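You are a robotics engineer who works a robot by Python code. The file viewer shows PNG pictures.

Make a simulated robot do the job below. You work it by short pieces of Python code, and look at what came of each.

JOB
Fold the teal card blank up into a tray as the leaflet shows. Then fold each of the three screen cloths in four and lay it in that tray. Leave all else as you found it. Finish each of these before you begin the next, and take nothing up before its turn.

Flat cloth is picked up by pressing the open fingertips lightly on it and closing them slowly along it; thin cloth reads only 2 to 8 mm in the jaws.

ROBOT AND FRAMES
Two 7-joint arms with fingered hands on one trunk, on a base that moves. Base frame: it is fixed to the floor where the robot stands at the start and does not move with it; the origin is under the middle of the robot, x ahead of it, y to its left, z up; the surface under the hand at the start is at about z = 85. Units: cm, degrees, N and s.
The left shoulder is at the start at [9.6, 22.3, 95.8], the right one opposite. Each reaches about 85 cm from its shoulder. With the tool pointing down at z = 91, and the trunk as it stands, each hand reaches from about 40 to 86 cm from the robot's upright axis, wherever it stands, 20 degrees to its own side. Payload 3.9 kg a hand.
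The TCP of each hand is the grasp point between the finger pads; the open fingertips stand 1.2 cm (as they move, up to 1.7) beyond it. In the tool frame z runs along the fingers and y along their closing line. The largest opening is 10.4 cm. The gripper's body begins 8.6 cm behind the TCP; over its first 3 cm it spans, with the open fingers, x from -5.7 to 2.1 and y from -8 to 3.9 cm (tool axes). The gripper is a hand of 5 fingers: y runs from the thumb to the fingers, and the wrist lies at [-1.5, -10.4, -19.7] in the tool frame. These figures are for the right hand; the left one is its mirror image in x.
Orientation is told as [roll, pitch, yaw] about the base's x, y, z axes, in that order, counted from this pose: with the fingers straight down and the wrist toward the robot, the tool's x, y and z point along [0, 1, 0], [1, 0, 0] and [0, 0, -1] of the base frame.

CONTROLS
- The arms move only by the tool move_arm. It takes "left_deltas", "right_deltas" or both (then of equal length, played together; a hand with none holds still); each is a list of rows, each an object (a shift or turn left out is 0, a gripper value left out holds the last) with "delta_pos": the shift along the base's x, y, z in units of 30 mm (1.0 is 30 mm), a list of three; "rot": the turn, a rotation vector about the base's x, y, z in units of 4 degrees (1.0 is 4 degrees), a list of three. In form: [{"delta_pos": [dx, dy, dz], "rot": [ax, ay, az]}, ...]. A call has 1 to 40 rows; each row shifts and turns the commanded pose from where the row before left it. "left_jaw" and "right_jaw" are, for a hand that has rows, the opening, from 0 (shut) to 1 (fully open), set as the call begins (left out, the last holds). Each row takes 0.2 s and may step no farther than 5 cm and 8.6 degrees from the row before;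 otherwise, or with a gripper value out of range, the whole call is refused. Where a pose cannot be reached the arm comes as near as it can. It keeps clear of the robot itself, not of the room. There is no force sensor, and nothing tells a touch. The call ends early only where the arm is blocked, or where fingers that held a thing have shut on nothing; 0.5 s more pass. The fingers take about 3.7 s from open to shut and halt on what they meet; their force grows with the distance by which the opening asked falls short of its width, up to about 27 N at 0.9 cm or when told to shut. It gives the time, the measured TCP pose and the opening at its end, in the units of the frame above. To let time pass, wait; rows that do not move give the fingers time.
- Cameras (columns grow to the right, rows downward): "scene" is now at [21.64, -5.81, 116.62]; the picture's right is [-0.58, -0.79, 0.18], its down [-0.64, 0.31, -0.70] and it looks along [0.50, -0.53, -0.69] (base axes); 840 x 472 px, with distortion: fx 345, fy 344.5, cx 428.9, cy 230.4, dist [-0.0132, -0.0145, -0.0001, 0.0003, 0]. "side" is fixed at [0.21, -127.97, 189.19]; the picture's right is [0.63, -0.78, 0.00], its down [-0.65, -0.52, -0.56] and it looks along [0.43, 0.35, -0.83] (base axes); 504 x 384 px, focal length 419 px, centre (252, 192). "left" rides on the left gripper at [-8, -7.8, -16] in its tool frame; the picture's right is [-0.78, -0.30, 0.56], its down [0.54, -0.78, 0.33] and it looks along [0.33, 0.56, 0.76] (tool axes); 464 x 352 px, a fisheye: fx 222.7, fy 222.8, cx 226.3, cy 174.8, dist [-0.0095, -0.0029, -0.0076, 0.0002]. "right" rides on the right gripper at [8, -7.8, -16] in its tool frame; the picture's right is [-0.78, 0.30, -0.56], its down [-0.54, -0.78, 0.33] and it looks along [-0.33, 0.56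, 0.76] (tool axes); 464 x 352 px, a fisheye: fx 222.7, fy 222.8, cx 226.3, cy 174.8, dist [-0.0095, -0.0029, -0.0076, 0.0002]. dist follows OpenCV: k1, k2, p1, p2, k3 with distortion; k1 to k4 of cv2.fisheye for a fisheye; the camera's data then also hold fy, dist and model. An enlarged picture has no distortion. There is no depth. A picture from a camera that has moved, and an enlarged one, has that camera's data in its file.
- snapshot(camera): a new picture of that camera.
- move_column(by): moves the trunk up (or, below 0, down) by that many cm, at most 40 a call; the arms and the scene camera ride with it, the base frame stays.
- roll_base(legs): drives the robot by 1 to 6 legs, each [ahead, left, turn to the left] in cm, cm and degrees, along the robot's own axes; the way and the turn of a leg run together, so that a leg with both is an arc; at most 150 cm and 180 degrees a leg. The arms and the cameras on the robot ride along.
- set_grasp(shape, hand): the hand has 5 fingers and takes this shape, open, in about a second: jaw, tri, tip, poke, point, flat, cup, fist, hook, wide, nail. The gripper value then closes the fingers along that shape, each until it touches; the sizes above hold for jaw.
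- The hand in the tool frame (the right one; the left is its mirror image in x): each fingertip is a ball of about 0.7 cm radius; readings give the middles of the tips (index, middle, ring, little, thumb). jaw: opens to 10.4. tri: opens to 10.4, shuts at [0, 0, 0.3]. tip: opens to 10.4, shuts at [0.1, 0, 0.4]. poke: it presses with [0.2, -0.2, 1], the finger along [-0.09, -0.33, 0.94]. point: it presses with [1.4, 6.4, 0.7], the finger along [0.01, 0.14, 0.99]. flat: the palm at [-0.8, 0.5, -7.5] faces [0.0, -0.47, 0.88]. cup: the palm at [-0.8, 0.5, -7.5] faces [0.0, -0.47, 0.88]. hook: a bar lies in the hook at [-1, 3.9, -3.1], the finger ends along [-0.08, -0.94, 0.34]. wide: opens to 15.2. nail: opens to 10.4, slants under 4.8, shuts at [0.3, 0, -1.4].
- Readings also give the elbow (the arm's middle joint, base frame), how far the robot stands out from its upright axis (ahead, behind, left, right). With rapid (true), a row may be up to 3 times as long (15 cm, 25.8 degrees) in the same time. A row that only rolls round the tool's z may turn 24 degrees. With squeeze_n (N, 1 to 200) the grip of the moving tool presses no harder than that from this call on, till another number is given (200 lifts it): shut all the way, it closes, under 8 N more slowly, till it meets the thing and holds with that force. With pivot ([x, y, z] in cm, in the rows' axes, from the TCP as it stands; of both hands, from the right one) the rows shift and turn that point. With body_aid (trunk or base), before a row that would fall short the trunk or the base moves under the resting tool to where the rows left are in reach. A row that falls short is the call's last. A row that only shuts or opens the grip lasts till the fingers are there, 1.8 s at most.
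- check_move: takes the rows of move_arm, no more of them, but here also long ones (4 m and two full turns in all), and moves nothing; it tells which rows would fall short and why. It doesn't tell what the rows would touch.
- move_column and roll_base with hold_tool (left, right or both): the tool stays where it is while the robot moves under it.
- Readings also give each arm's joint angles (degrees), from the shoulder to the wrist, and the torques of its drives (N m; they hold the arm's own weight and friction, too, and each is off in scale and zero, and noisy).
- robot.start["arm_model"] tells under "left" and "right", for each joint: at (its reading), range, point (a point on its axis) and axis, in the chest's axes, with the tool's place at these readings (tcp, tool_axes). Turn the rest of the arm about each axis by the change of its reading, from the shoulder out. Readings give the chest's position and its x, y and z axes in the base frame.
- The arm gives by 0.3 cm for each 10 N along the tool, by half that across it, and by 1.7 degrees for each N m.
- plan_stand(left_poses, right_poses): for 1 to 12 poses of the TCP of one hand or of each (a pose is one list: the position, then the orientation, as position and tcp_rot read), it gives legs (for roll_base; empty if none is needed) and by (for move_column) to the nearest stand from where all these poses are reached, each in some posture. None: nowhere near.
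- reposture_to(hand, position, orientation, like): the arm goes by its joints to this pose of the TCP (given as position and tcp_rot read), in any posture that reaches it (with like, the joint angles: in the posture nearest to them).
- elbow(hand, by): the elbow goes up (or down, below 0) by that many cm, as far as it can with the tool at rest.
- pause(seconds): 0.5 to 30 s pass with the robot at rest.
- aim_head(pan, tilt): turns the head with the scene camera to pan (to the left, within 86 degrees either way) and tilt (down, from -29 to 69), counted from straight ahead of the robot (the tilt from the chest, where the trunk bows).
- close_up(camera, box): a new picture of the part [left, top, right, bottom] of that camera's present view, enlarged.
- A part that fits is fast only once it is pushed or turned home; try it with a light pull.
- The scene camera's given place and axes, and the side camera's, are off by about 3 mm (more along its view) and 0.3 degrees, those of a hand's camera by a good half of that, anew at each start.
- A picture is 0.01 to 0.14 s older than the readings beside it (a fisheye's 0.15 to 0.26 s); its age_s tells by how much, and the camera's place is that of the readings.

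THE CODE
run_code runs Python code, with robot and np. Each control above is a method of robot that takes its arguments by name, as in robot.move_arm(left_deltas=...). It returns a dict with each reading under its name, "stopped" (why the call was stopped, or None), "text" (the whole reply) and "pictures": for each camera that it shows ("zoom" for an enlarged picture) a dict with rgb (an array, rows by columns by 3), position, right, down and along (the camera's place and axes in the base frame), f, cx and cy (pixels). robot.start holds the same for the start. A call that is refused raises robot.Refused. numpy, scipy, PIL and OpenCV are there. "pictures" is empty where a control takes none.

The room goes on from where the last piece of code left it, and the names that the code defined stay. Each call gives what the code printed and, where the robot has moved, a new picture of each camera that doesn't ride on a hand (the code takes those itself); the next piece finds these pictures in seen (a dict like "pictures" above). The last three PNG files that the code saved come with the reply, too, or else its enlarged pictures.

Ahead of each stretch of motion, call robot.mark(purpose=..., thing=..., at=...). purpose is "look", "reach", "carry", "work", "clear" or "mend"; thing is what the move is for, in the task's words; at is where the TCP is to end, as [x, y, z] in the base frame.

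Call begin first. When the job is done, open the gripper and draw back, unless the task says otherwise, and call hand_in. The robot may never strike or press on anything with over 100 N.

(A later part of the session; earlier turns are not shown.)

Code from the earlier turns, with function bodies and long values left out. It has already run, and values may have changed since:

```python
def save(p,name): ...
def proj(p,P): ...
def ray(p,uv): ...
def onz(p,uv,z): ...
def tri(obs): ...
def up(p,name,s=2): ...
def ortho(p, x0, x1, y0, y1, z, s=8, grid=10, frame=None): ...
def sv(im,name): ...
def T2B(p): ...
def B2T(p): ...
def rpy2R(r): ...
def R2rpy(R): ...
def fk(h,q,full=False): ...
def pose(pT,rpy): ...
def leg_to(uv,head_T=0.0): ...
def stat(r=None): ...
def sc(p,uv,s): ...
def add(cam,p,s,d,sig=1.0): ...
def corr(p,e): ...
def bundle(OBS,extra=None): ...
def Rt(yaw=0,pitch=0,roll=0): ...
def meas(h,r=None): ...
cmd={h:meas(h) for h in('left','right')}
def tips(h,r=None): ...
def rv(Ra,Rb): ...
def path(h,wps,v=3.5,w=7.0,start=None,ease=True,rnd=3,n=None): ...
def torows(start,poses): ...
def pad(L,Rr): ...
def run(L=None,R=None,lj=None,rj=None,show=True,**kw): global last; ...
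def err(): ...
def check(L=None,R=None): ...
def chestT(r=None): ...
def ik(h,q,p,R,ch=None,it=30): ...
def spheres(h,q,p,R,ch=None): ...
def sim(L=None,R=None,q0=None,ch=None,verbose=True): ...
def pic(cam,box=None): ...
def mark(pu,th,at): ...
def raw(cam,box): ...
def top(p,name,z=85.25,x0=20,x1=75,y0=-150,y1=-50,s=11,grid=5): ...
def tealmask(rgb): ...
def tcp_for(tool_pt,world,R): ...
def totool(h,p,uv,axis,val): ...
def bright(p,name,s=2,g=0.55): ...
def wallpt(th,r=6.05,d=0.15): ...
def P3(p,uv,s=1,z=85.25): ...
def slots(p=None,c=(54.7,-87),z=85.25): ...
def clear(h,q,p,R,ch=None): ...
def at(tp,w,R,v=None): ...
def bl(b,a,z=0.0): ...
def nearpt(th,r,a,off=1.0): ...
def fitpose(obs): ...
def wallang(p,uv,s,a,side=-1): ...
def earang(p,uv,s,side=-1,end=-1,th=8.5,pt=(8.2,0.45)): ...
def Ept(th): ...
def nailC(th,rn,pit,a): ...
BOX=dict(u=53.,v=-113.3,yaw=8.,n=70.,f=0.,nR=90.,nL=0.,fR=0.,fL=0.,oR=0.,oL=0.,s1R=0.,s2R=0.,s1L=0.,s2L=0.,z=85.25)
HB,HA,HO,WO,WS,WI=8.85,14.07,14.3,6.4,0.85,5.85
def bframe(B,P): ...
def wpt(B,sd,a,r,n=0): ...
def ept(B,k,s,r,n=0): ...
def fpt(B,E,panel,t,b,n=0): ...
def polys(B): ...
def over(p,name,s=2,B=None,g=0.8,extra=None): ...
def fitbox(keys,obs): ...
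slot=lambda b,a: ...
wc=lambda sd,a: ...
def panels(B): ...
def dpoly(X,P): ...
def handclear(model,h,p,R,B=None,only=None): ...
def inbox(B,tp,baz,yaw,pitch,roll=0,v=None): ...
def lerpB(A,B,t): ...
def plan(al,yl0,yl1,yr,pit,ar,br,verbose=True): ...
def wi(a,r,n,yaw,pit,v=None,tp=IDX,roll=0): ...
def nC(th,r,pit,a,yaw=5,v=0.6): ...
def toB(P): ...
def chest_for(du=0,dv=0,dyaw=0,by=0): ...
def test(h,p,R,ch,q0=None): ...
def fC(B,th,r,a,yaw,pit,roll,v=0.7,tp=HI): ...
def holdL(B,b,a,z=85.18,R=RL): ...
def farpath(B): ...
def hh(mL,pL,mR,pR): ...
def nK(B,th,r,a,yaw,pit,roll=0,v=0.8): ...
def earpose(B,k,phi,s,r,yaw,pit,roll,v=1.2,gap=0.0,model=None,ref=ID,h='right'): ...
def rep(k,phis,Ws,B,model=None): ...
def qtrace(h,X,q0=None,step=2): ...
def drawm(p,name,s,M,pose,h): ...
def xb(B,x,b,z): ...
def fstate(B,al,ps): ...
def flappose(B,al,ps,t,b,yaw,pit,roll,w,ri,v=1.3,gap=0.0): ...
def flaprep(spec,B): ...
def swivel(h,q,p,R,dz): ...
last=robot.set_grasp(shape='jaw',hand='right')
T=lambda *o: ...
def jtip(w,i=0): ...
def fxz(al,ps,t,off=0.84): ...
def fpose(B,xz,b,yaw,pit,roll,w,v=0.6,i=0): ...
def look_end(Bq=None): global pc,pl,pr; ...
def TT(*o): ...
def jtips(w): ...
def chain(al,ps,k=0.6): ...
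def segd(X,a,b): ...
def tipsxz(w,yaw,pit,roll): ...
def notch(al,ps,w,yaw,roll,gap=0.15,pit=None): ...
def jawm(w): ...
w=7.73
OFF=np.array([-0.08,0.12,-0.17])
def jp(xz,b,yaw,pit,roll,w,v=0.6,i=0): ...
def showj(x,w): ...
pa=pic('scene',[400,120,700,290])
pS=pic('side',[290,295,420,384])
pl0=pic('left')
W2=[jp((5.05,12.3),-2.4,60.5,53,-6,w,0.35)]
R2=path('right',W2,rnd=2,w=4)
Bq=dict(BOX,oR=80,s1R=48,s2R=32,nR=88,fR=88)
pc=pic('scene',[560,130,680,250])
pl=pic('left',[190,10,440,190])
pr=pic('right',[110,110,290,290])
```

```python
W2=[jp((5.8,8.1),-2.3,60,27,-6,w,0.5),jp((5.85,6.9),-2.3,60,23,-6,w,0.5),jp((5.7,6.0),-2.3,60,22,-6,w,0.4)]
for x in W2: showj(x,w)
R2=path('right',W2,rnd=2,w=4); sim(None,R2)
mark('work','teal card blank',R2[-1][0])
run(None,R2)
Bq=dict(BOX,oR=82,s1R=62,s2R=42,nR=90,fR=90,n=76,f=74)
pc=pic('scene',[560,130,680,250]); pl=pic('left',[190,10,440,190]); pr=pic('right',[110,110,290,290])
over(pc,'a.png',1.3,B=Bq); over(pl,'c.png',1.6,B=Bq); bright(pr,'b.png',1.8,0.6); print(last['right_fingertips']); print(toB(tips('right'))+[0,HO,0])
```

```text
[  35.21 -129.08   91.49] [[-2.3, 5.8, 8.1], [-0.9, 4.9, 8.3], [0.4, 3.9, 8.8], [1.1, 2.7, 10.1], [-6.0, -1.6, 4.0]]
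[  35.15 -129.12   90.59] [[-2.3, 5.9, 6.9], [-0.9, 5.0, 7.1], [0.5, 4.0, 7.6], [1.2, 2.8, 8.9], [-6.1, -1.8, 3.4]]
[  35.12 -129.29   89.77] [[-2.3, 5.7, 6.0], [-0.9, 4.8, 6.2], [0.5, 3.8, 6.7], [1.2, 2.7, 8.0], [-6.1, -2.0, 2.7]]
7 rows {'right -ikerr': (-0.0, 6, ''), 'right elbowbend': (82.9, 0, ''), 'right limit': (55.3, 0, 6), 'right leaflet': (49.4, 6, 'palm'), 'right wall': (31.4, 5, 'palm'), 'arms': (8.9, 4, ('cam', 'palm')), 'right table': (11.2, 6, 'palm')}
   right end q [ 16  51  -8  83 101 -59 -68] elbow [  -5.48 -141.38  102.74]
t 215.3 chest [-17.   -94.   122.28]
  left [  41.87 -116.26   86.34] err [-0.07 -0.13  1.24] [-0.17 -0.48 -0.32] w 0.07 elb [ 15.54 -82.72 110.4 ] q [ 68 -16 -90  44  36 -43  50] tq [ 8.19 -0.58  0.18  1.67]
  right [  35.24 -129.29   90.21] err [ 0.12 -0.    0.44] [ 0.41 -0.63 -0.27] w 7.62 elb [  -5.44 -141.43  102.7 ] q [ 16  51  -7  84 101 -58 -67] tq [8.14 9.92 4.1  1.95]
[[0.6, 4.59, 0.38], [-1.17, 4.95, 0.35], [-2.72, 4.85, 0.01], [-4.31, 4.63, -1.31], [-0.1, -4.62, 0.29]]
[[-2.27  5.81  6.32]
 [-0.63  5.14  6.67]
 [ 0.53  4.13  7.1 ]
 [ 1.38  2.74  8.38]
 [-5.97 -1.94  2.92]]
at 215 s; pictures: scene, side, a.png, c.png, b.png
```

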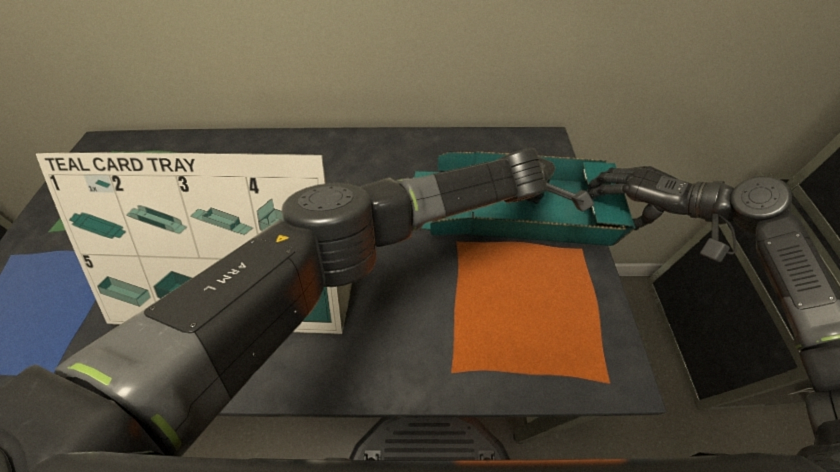

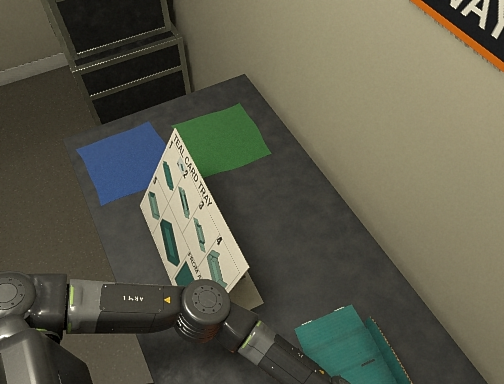

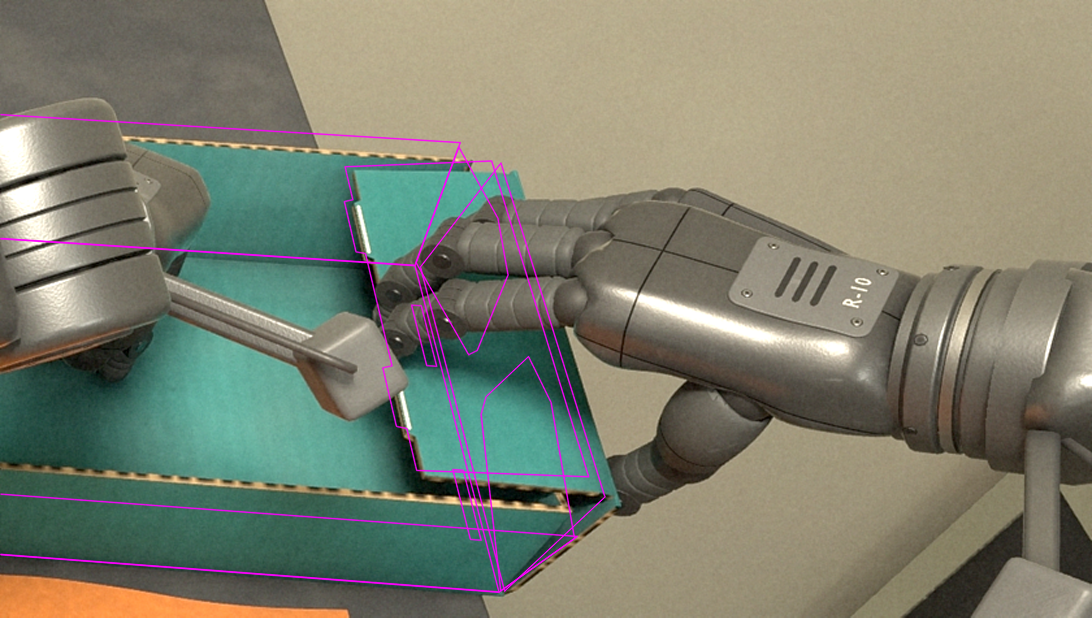

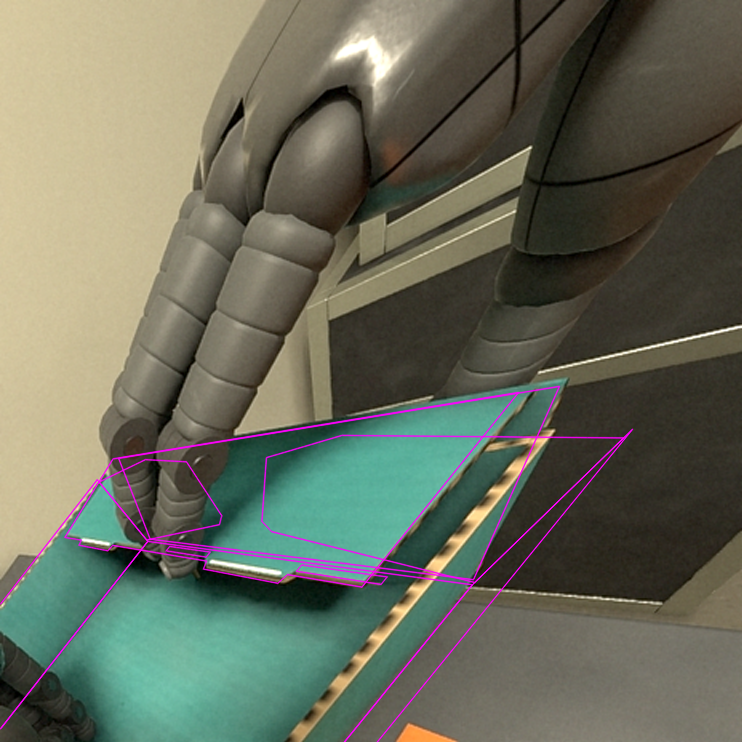

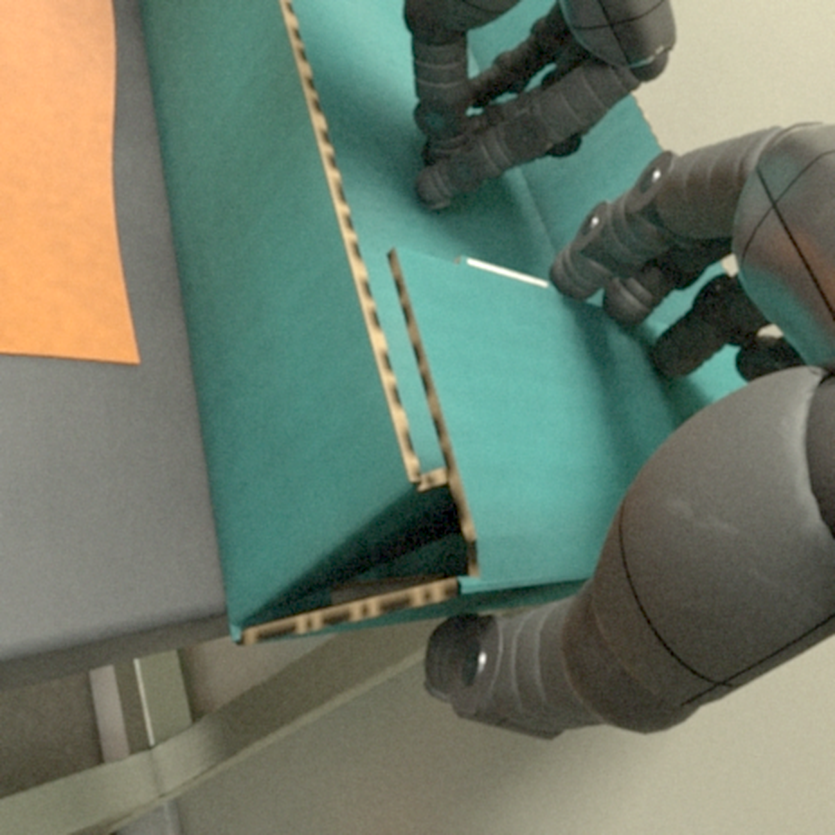

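```python
w=5.0
x=jp((5.35,5.25),-2.6,88,15,-4,w,0.35); showj(x,w)
R2=path('right',[x],rnd=1,w=5.7,n=5); print(len(R2)); sim(None,R2)
for i,(p,R) in enumerate(R2): showj((p,R),7.73-(i+1)*0.546)
mark('work','teal card blank',R2[-1][0])
run(None,R2,rj=w/10.4)
Bq=dict(BOX,oR=87,s1R=72,s2R=50,nR=90,fR=90,n=88,f=88)
pc=pic('scene',[560,130,680,250]); pl=pic('left',[190,10,440,190]); pr=pic('right',[110,110,290,290])
over(pc,'a.png',1.3,B=Bq); over(pl,'c.png',1.6,B=Bq); bright(pr,'b.png',1.8,0.6); print(last['right_fingertips']); print(toB(tips('right'))+[0,HO,0])
```

```text
[  37.05 -128.95   89.9 ] [[-2.6, 5.4, 5.2], [-0.9, 5.3, 5.4], [0.7, 5.1, 5.8], [2.0, 4.7, 7.2], [-2.3, -1.0, 3.7]]
5
5 rows {'right -ikerr': (-0.0, 4, ''), 'right elbowbend': (53.6, 4, ''), 'right limit': (24.9, 4, 6), 'right leaflet': (49.1, 4, 'upper'), 'right wall': (27.1, 4, 'palm'), 'right table': (11.3, 0, 'palm'), 'arms': (9.2, 0, ('cam', 'palm'))}
   right end q [ 45  43 -24  54  99 -90 -91] elbow [   5.57 -137.72  106.14]
[  35.51 -129.22   89.8 ] [[-2.4, 5.7, 5.8], [-0.9, 5.0, 6.0], [0.5, 4.2, 6.5], [1.4, 3.2, 7.9], [-5.3, -1.9, 2.9]]
[  35.89 -129.15   89.82] [[-2.5, 5.7, 5.7], [-1.0, 5.1, 5.8], [0.6, 4.5, 6.3], [1.5, 3.6, 7.7], [-4.5, -1.8, 3.1]]
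[  36.28 -129.09   89.85] [[-2.6, 5.7, 5.5], [-1.0, 5.2, 5.6], [0.6, 4.7, 6.2], [1.7, 4.0, 7.5], [-3.7, -1.5, 3.3]]
[  36.66 -129.02   89.88] [[-2.6, 5.5, 5.4], [-1.0, 5.3, 5.5], [0.7, 4.9, 6.0], [1.8, 4.3, 7.4], [-3.0, -1.3, 3.5]]
[  37.05 -128.95   89.9 ] [[-2.6, 5.4, 5.2], [-0.9, 5.3, 5.4], [0.7, 5.1, 5.8], [2.0, 4.7, 7.2], [-2.3, -1.0, 3.7]]
t 216.9 chest [-17.01 -94.16 122.28]
  left [  41.94 -116.2    86.33] err [ 0.   -0.06  1.23] [-0.08 -0.53 -0.31] w 0.15 elb [ 15.69 -82.55 110.4 ] q [ 68 -16 -90  44  36 -43  50] tq [ 7.54 -1.52  0.54  2.18]
  right [  36.9  -129.47   90.13] err [-0.14 -0.52  0.23] [-0.06  0.3  -0.78] w 4.06 elb [   5.39 -138.02  106.  ] q [ 45  43 -23  55  98 -90 -90] tq [15.44  2.4   3.57  5.73]
[[0.61, 2.73, 0.24], [-1.14, 2.8, 0.34], [-2.81, 2.73, 0.0], [-4.24, 2.89, -1.23], [0.28, -2.52, 0.16]]
[[-2.78  4.43  5.31]
 [-1.03  4.41  5.34]
 [ 0.6   4.14  5.76]
 [ 1.94  3.89  7.07]
 [-2.71 -0.68  4.06]]
at 217 s; pictures: scene, side, a.png, c.png, b.png
```

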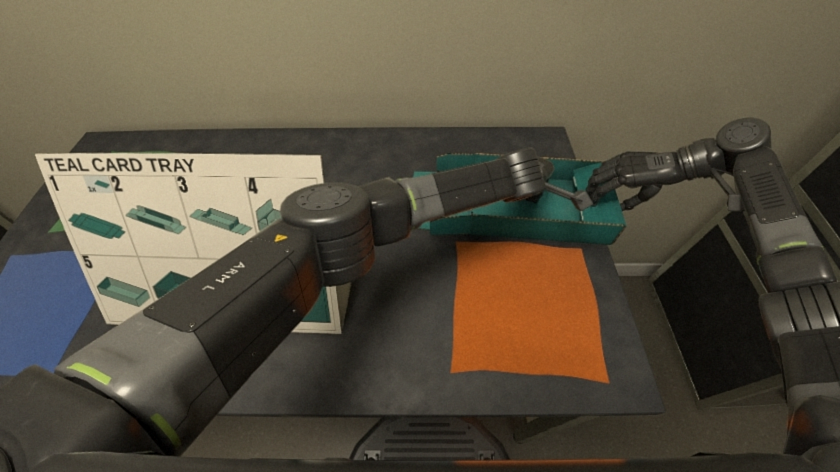

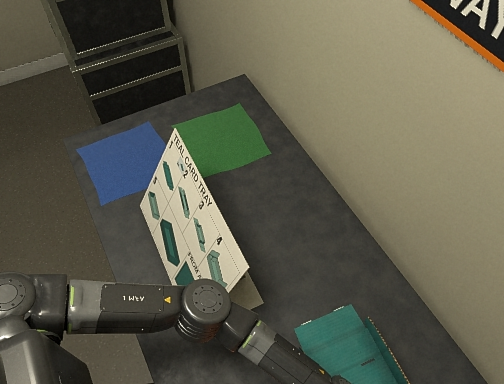

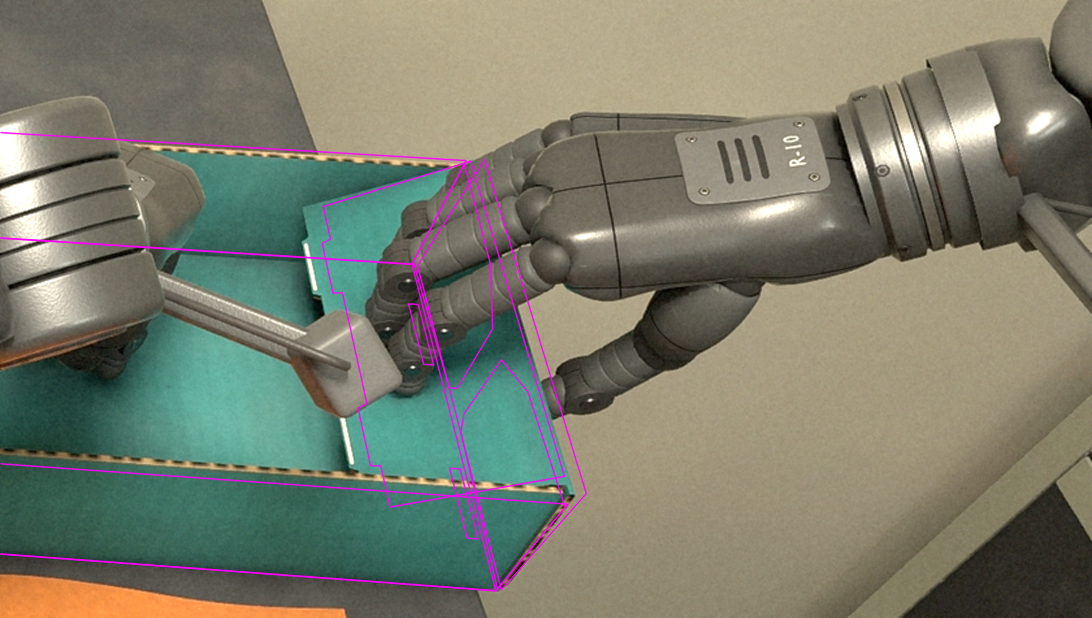

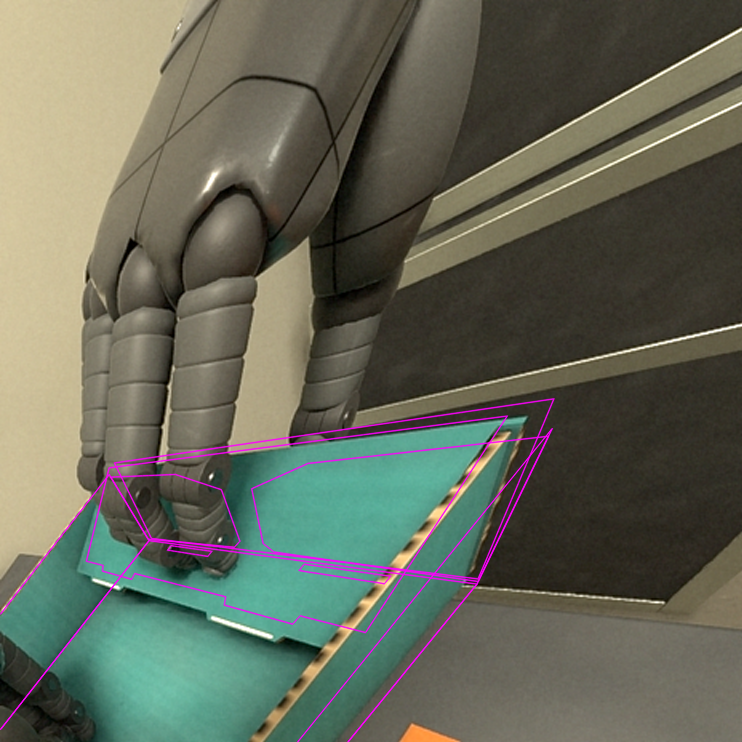

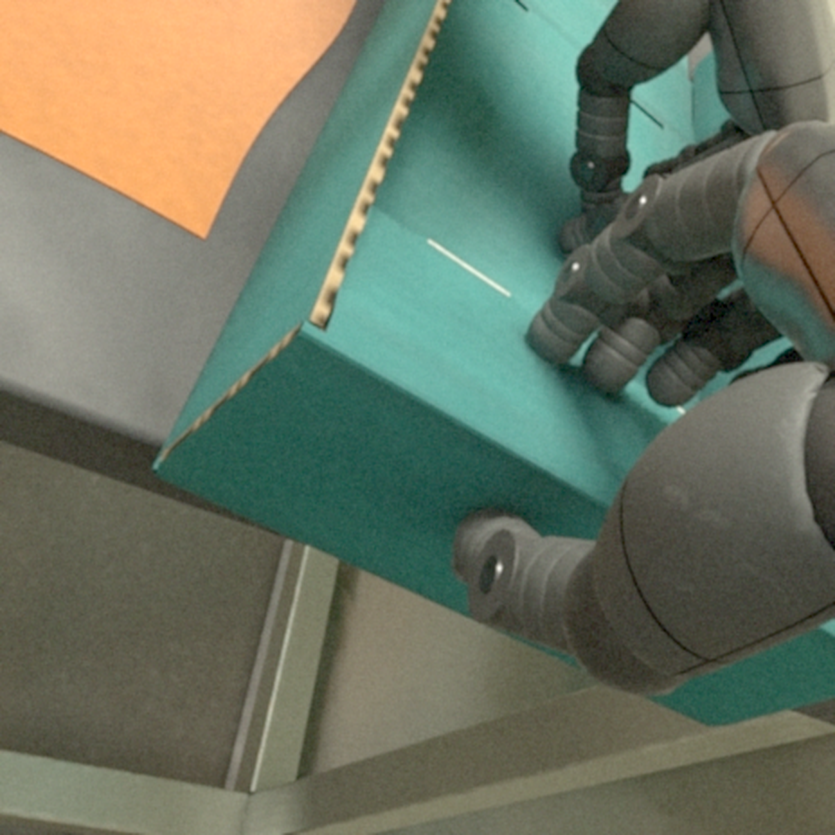

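```python
def tp(x,b,z,yaw,pit,roll,v=0.5): return (xb(BOX,x,b,z)+OFF,Rt(BOX['yaw']+yaw,pit,roll),v)
print(toB(cmd['right'][0]-OFF)+[0,HO,0])
R2=[tp(x,-2.2,z,89,pi,-3)[:2] for x,z,pi in ((1.75,4.3,13),(1.45,3.9,11),(1.15,3.6,9),(0.9,3.35,7),(0.7,3.15,5),(0.55,3.0,4),(0.5,2.95,3),(0.5,2.95,3))]
sim(None,R2)
mark('work','teal card blank',R2[-1][0])
run(None,R2,rj=0.0)
pc=pic('scene',[560,130,680,250]); pl=pic('left',[230,30,450,160]); pr=pic('right',[110,110,290,290])
bright(pc,'a.png',1.3,0.6); bright(pl,'c.png',2.2,0.6); bright(pr,'b.png',1.8,0.6); print(last['right_fingertips']); print(toB(tips('right'))+[0,HO,0]); print(last['text'][-500:])
```

```text
[[-2.14  2.11  4.82]]
8 rows {'right -ikerr': (-0.0, 7, ''), 'right elbowbend': (52.0, 0, ''), 'right limit': (23.4, 0, 6), 'right leaflet': (49.1, 0, 'upper'), 'right wall': (26.9, 7, 'palm'), 'right table': (10.0, 7, 'palm'), 'arms': (10.2, 6, ('cam', 'palm'))}
   right end q [ 47  43 -29  56  90 -89 -88] elbow [   5.99 -137.9   106.68]
STOPPED time: 219.3
left_position: [25.39, -145.83, 86.39]
left_tcp_rot: [0.0, -9.5, -53.5]
left_width: 0.09
left_shape: jaw
left_fingertips: [[-1.13, 0.3, 0.33], [1.02, -0.2, 0.19], [2.75, 0.35, 0.01], [4.29, 0.63, -1.22], [0.01, 0.09, -0.46]]
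left_joint angles: [68.2, -16.3, -89.7, 44.5, 35.5, -43.0, 49.9]
left_joint torques: [18.66, -1.59, 5.11, 3.11, -0.25, 0.39, 0.13]
left_elbow: [14.3, -104.4, 110.5]
right_position: [15.27, -157.01, 88.38]
right_tcp_rot: [-2.9, -3.2, 60.5]
right_width: 3.16
right_shape: jaw
right_fingertips: [[0.68, 2.34, 0.42], [-1.16, 2.61, 0.42], [-2.84, 2.55, -0.04], [-4.26,
t 219.3 chest [-16.72 -94.11 122.26]
  left [  42.03 -116.37   86.39] err [ 0.08 -0.24  1.29] [-0.25 -0.43 -0.44] w 0.09 elb [ 15.6  -82.59 110.5 ] q [ 68 -16 -90  44  36 -43  50] tq [18.66 -1.59  5.11  3.11]
  right [  37.1  -130.62   88.38] err [0. 0. 0.] [0. 0. 0.] w 3.16 elb [   6.11 -137.93  106.7 ] q [ 47  44 -28  57  90 -90 -88] tq [13.11  7.45  3.67  3.11]
[[0.68, 2.34, 0.42], [-1.16, 2.61, 0.42], [-2.84, 2.55, -0.04], [-4.26, 2.27, -1.19], [0.14, -1.74, 0.25]]
[[-2.64  2.94  2.81]
 [-0.8   3.18  2.92]
 [ 0.86  3.05  3.46]
 [ 2.21  2.68  4.66]
 [-2.18 -1.15  2.78]]
1, 0.04]
right_elbow: [-16.1, -151.6, 106.7]
right joints allow a turn about the tool's z of: [170.0, -80.0]
trunk travel left (down, up): [-33.7, 5.4]
robot x, y, heading: [-17.5, -103.0, -22.8]
stands out: [61.0, 34.0, 29.0, 54.0]
chest position: [-19.95, -102.34, 122.26]
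chest axes: [[0.9208, -0.3899, -0.0133], [0.3899, 0.9208, 0.0021], [0.0114, -0.0072, 0.9999]]
head pan, tilt: [0.0, 54.0]
stopped in row 8 (right hand): the held thing left the tool; the commanded pose is now the measured one
at 219 s; pictures: scene, side, a.png, c.png, b.png
```

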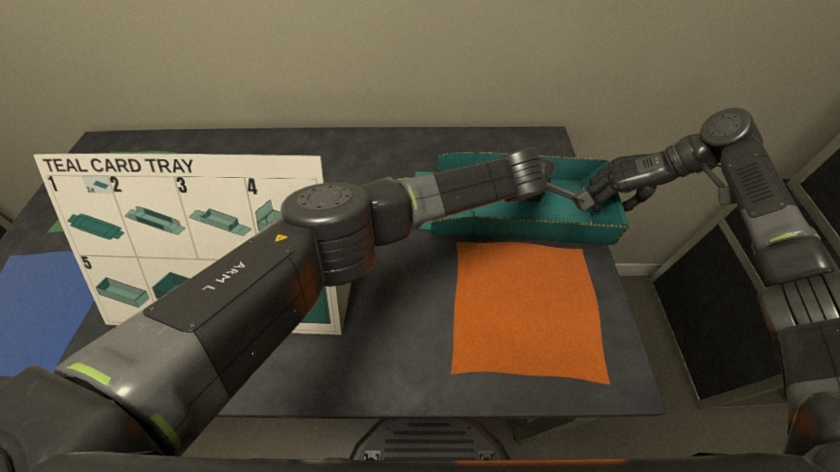

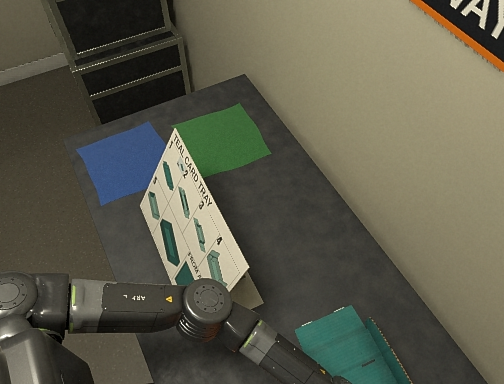

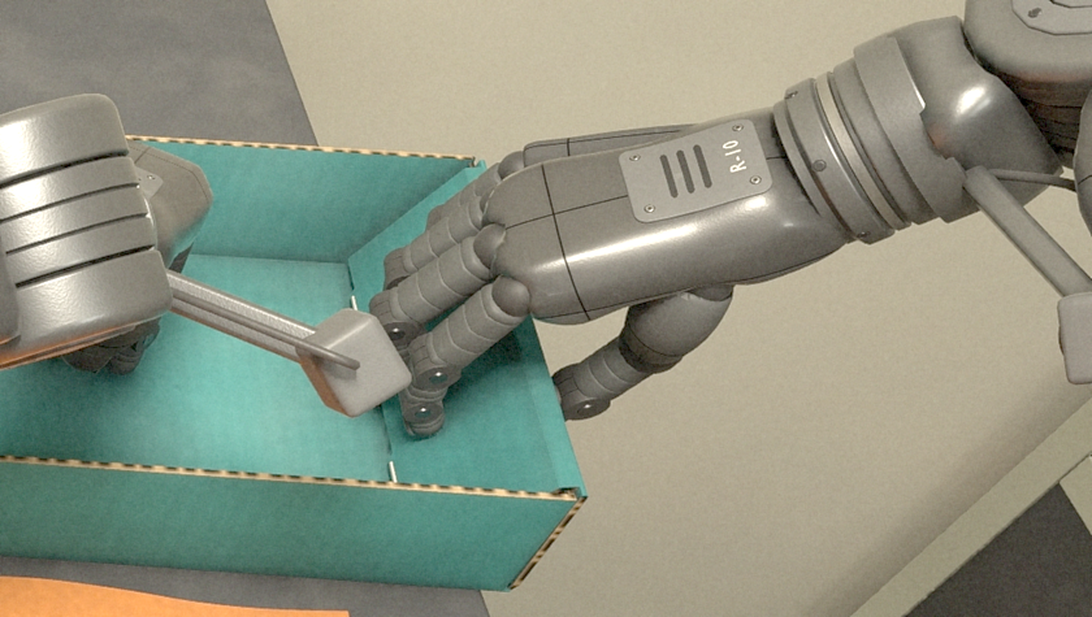

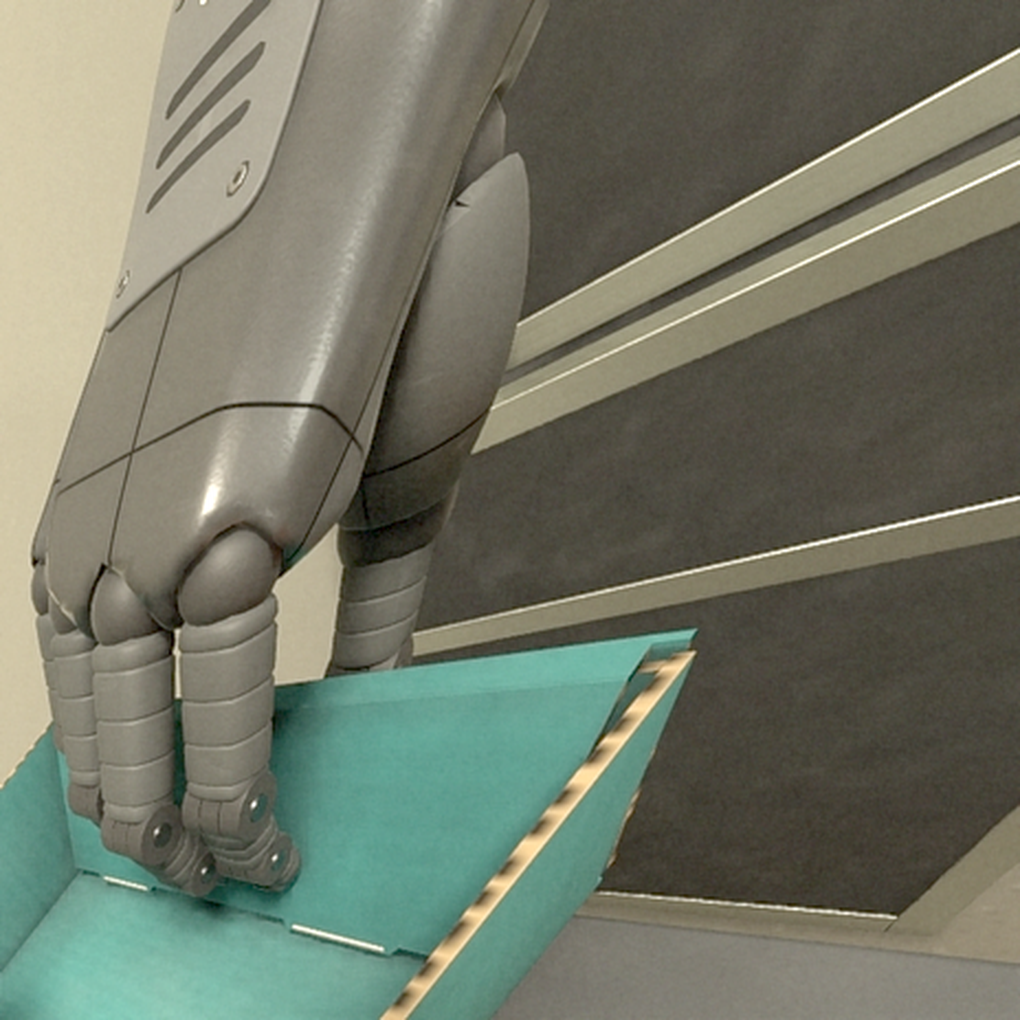

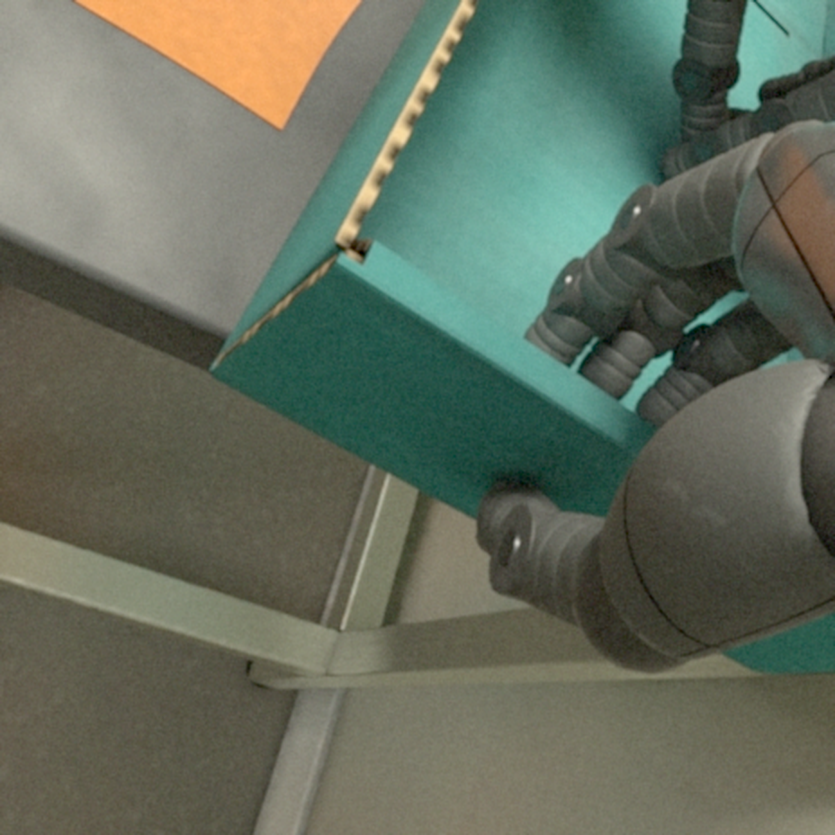

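```python
cmd['left']=meas('left')
pa=pic('scene',[400,120,700,290]); pS=pic('side',[290,295,420,384]); pl0=pic('left')
Bq=dict(BOX,oR=88,s1R=100,s2R=60,nR=90,fR=90,n=90,f=90)
over(pa,'a.png',1.3,B=Bq); over(pl0,'c.png',2.2,B=Bq)
pz=pic('right',[150,140,230,220]); bright(pz,'b.png',2,0.6)
print('near tab white line, far end',T((pc,(390,462),1.3),(pl,(293,929),2.2)))
print('far corner foot',T((pc,(347,263),1.3),(pl,(79,869),2.2)))
print('outer top near corner',T((pc,(586,497),1.3),(pl,(696,631),2.2),(pr,(339,255),1.8)))
print('spine inner near corner',T((pc,(558,488),1.3),(pl,(628,680),2.2),(pr,(373,241),1.8)))
```

```text
near tab white line, far end (array([-2.46,  3.25, -0.26]), array([0.03, 0.03]))
far corner foot (array([7.03, 4.16, 1.63]), array([0.05, 0.05]))
outer top near corner (array([-8.63, -0.2 ,  6.29]), array([0.11, 0.15, 0.07]))
spine inner near corner (array([-8.19,  0.56,  6.09]), array([0.07, 0.13, 0.06]))
at 219 s; pictures: a.png, c.png, b.png
```

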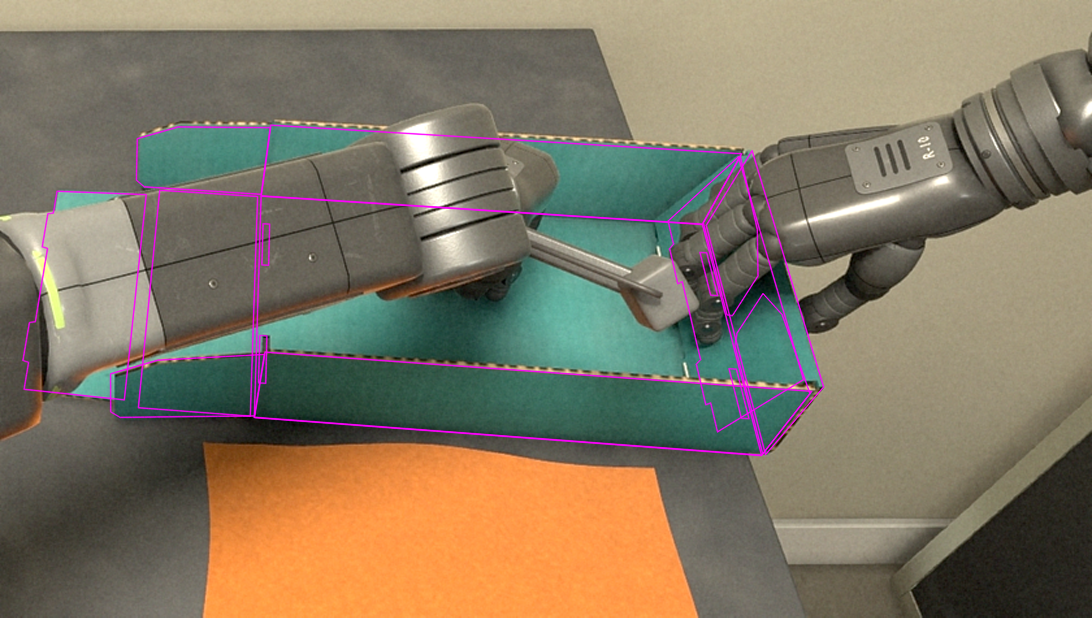

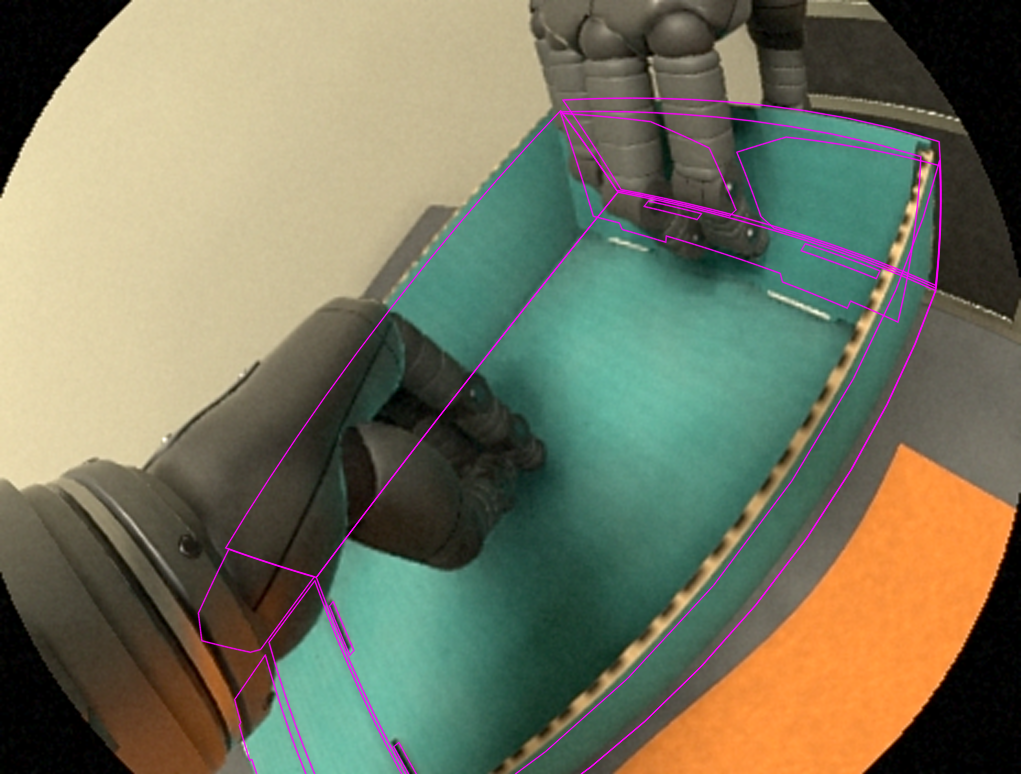

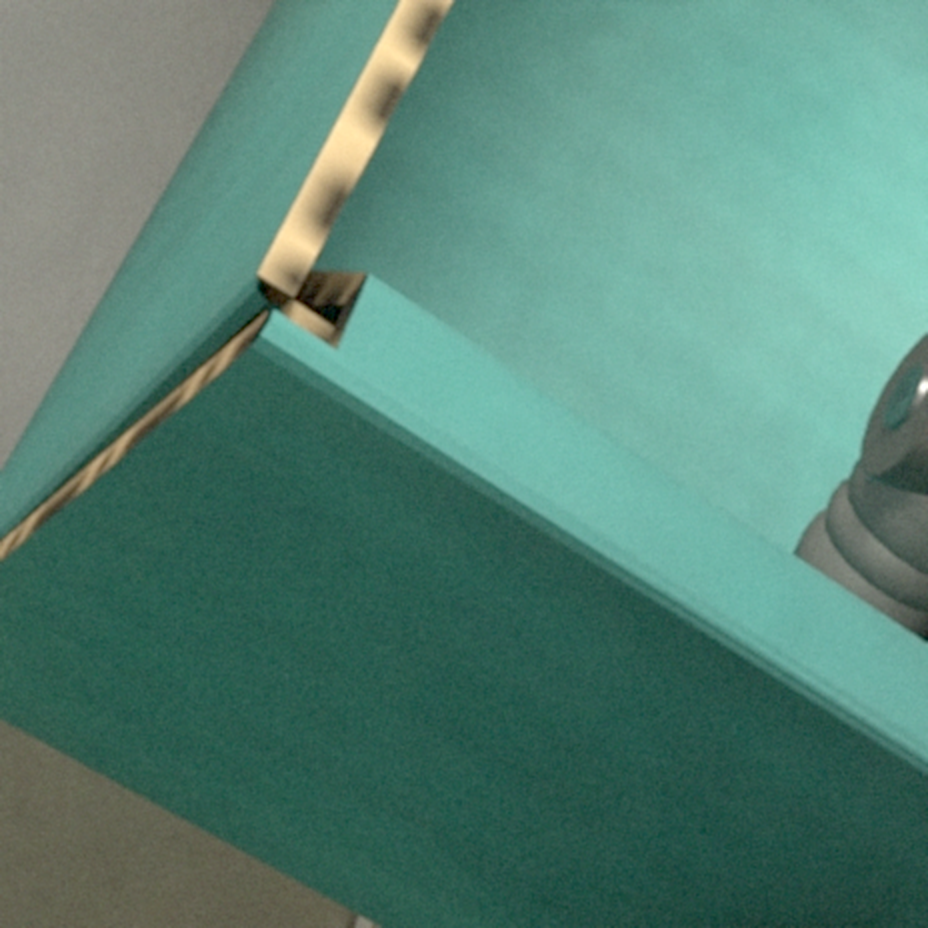

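```python
print(toB(cmd['right'][0])+[0,HO,0])
p,R=cmd['right']
mark('work','teal card blank',p)
run(None,[(p+[0,-0.03*i,0],R) for i in range(1,8)],rj=0.0)
pc=pic('scene',[560,130,680,250]); pl=pic('left',[230,30,450,160]); pr=pic('right',[110,110,290,290])
bright(pc,'a.png',1.3,0.6); bright(pl,'c.png',2.2,0.6); bright(pr,'b.png',1.8,0.6); print(last['right_fingertips']); print(toB(tips('right'))+[0,HO,0]); print(last['text'][-200:])
```

```text
[[-2.03  0.57  3.13]]
t 221.2 chest [-16.73 -94.16 122.28]
  left [  42.01 -116.32   86.35] err [-0.02  0.05 -0.04] [0. 0. 0.] w 0.2 elb [ 15.65 -82.46 110.4 ] q [ 68 -16 -90  45  35 -43  50] tq [19.37 -1.74  5.05  2.75]
  right [  37.11 -130.73   88.33] err [ 0.02  0.1  -0.05] [ 0.09 -0.11  0.09] w 2.11 elb [   6.11 -137.93  106.8 ] q [ 47  44 -28  57  90 -90 -88] tq [13.66  6.12  4.03  3.6 ]
[[0.55, 1.9, 0.46], [-1.08, 1.93, 0.37], [-2.79, 1.84, -0.01], [-4.26, 1.62, -1.19], [0.13, -1.26, 0.25]]
[[-2.49  2.39  2.7 ]
 [-0.87  2.39  2.88]
 [ 0.82  2.24  3.34]
 [ 2.22  1.93  4.58]
 [-2.14 -0.78  2.75]]
stands out: [61.0, 34.0, 29.0, 54.0]
chest position: [-19.97, -102.38, 122.28]
chest axes: [[0.9208, -0.3897, -0.0132], [0.3898, 0.9209, 0.0026], [0.0112, -0.0076, 0.9999]]
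head pan, tilt: [0.0, 54.0]
at 221 s; pictures: scene, side, a.png, c.png, b.png
```

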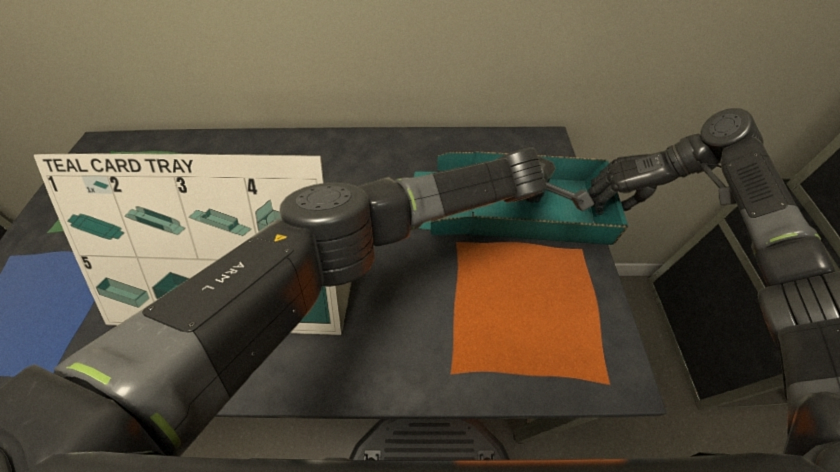

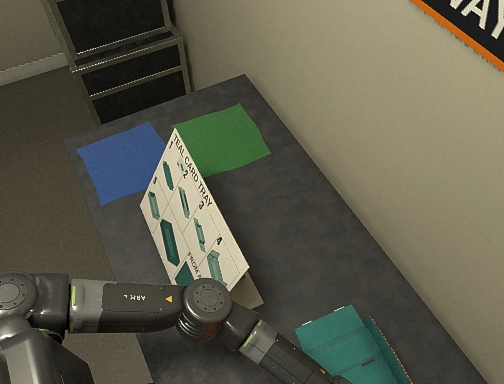

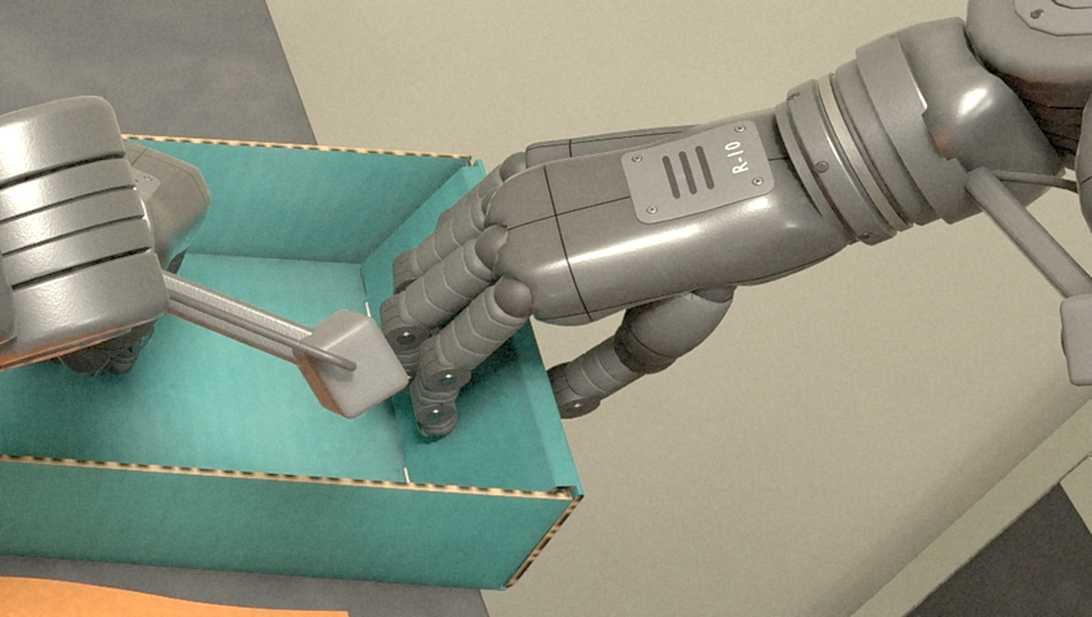

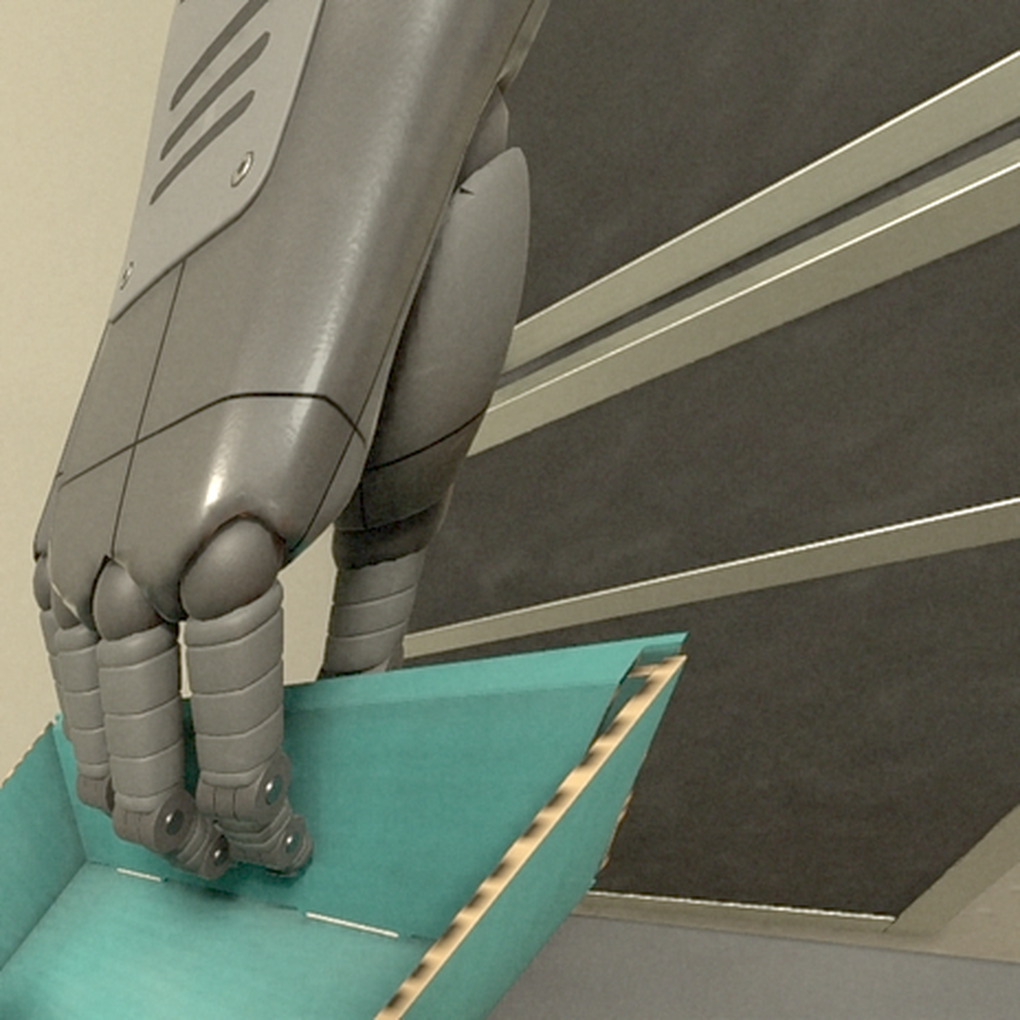

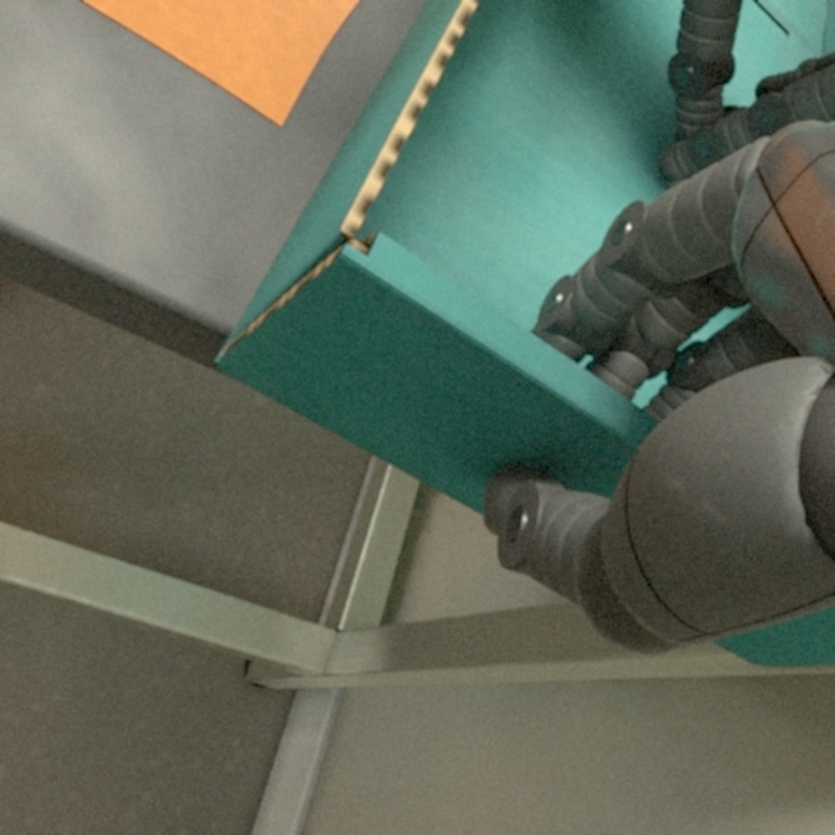

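```python
p,R=cmd['right']
run(None,[(p,R) for i in range(6)],rj=0.0)
pc=pic('scene',[560,130,680,250]); pl=pic('left',[230,30,450,160]); pr=pic('right',[110,110,290,290])
bright(pc,'a.png',1.3,0.6); bright(pl,'c.png',2.2,0.6); bright(pr,'b.png',1.8,0.6); print(last['right_fingertips']); print(toB(tips('right'))+[0,HO,0]); print(last['text'][-200:])
```

```text
t 222.6 chest [-16.71 -94.16 122.28]
  left [  42.02 -116.3    86.35] err [-0.01  0.06 -0.04] [ 0.  -0.   0.1] w 0.2 elb [ 15.65 -82.46 110.4 ] q [ 68 -16 -90  45  35 -43  50] tq [19.33 -2.14  4.92  2.83]
  right [  37.13 -130.79   88.34] err [ 0.03  0.04 -0.04] [ 0.19 -0.12  0.09] w 1.85 elb [   6.11 -137.93  106.8 ] q [ 47  44 -28  57  90 -90 -88] tq [13.6   6.11  3.76  3.9 ]
[[0.68, 1.82, 0.41], [-1.12, 1.86, 0.37], [-2.82, 1.86, -0.04], [-4.26, 1.62, -1.19], [0.12, -1.14, 0.15]]
[[-2.61  2.26  2.75]
 [-0.81  2.26  2.89]
 [ 0.86  2.2   3.39]
 [ 2.24  1.87  4.59]
 [-2.11 -0.72  2.87]]
stands out: [61.0, 34.0, 29.0, 54.0]
chest position: [-19.96, -102.39, 122.28]
chest axes: [[0.9209, -0.3897, -0.0133], [0.3897, 0.9209, 0.0026], [0.0113, -0.0076, 0.9999]]
head pan, tilt: [0.0, 54.0]
at 223 s; pictures: scene, side, a.png, c.png, b.png
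```

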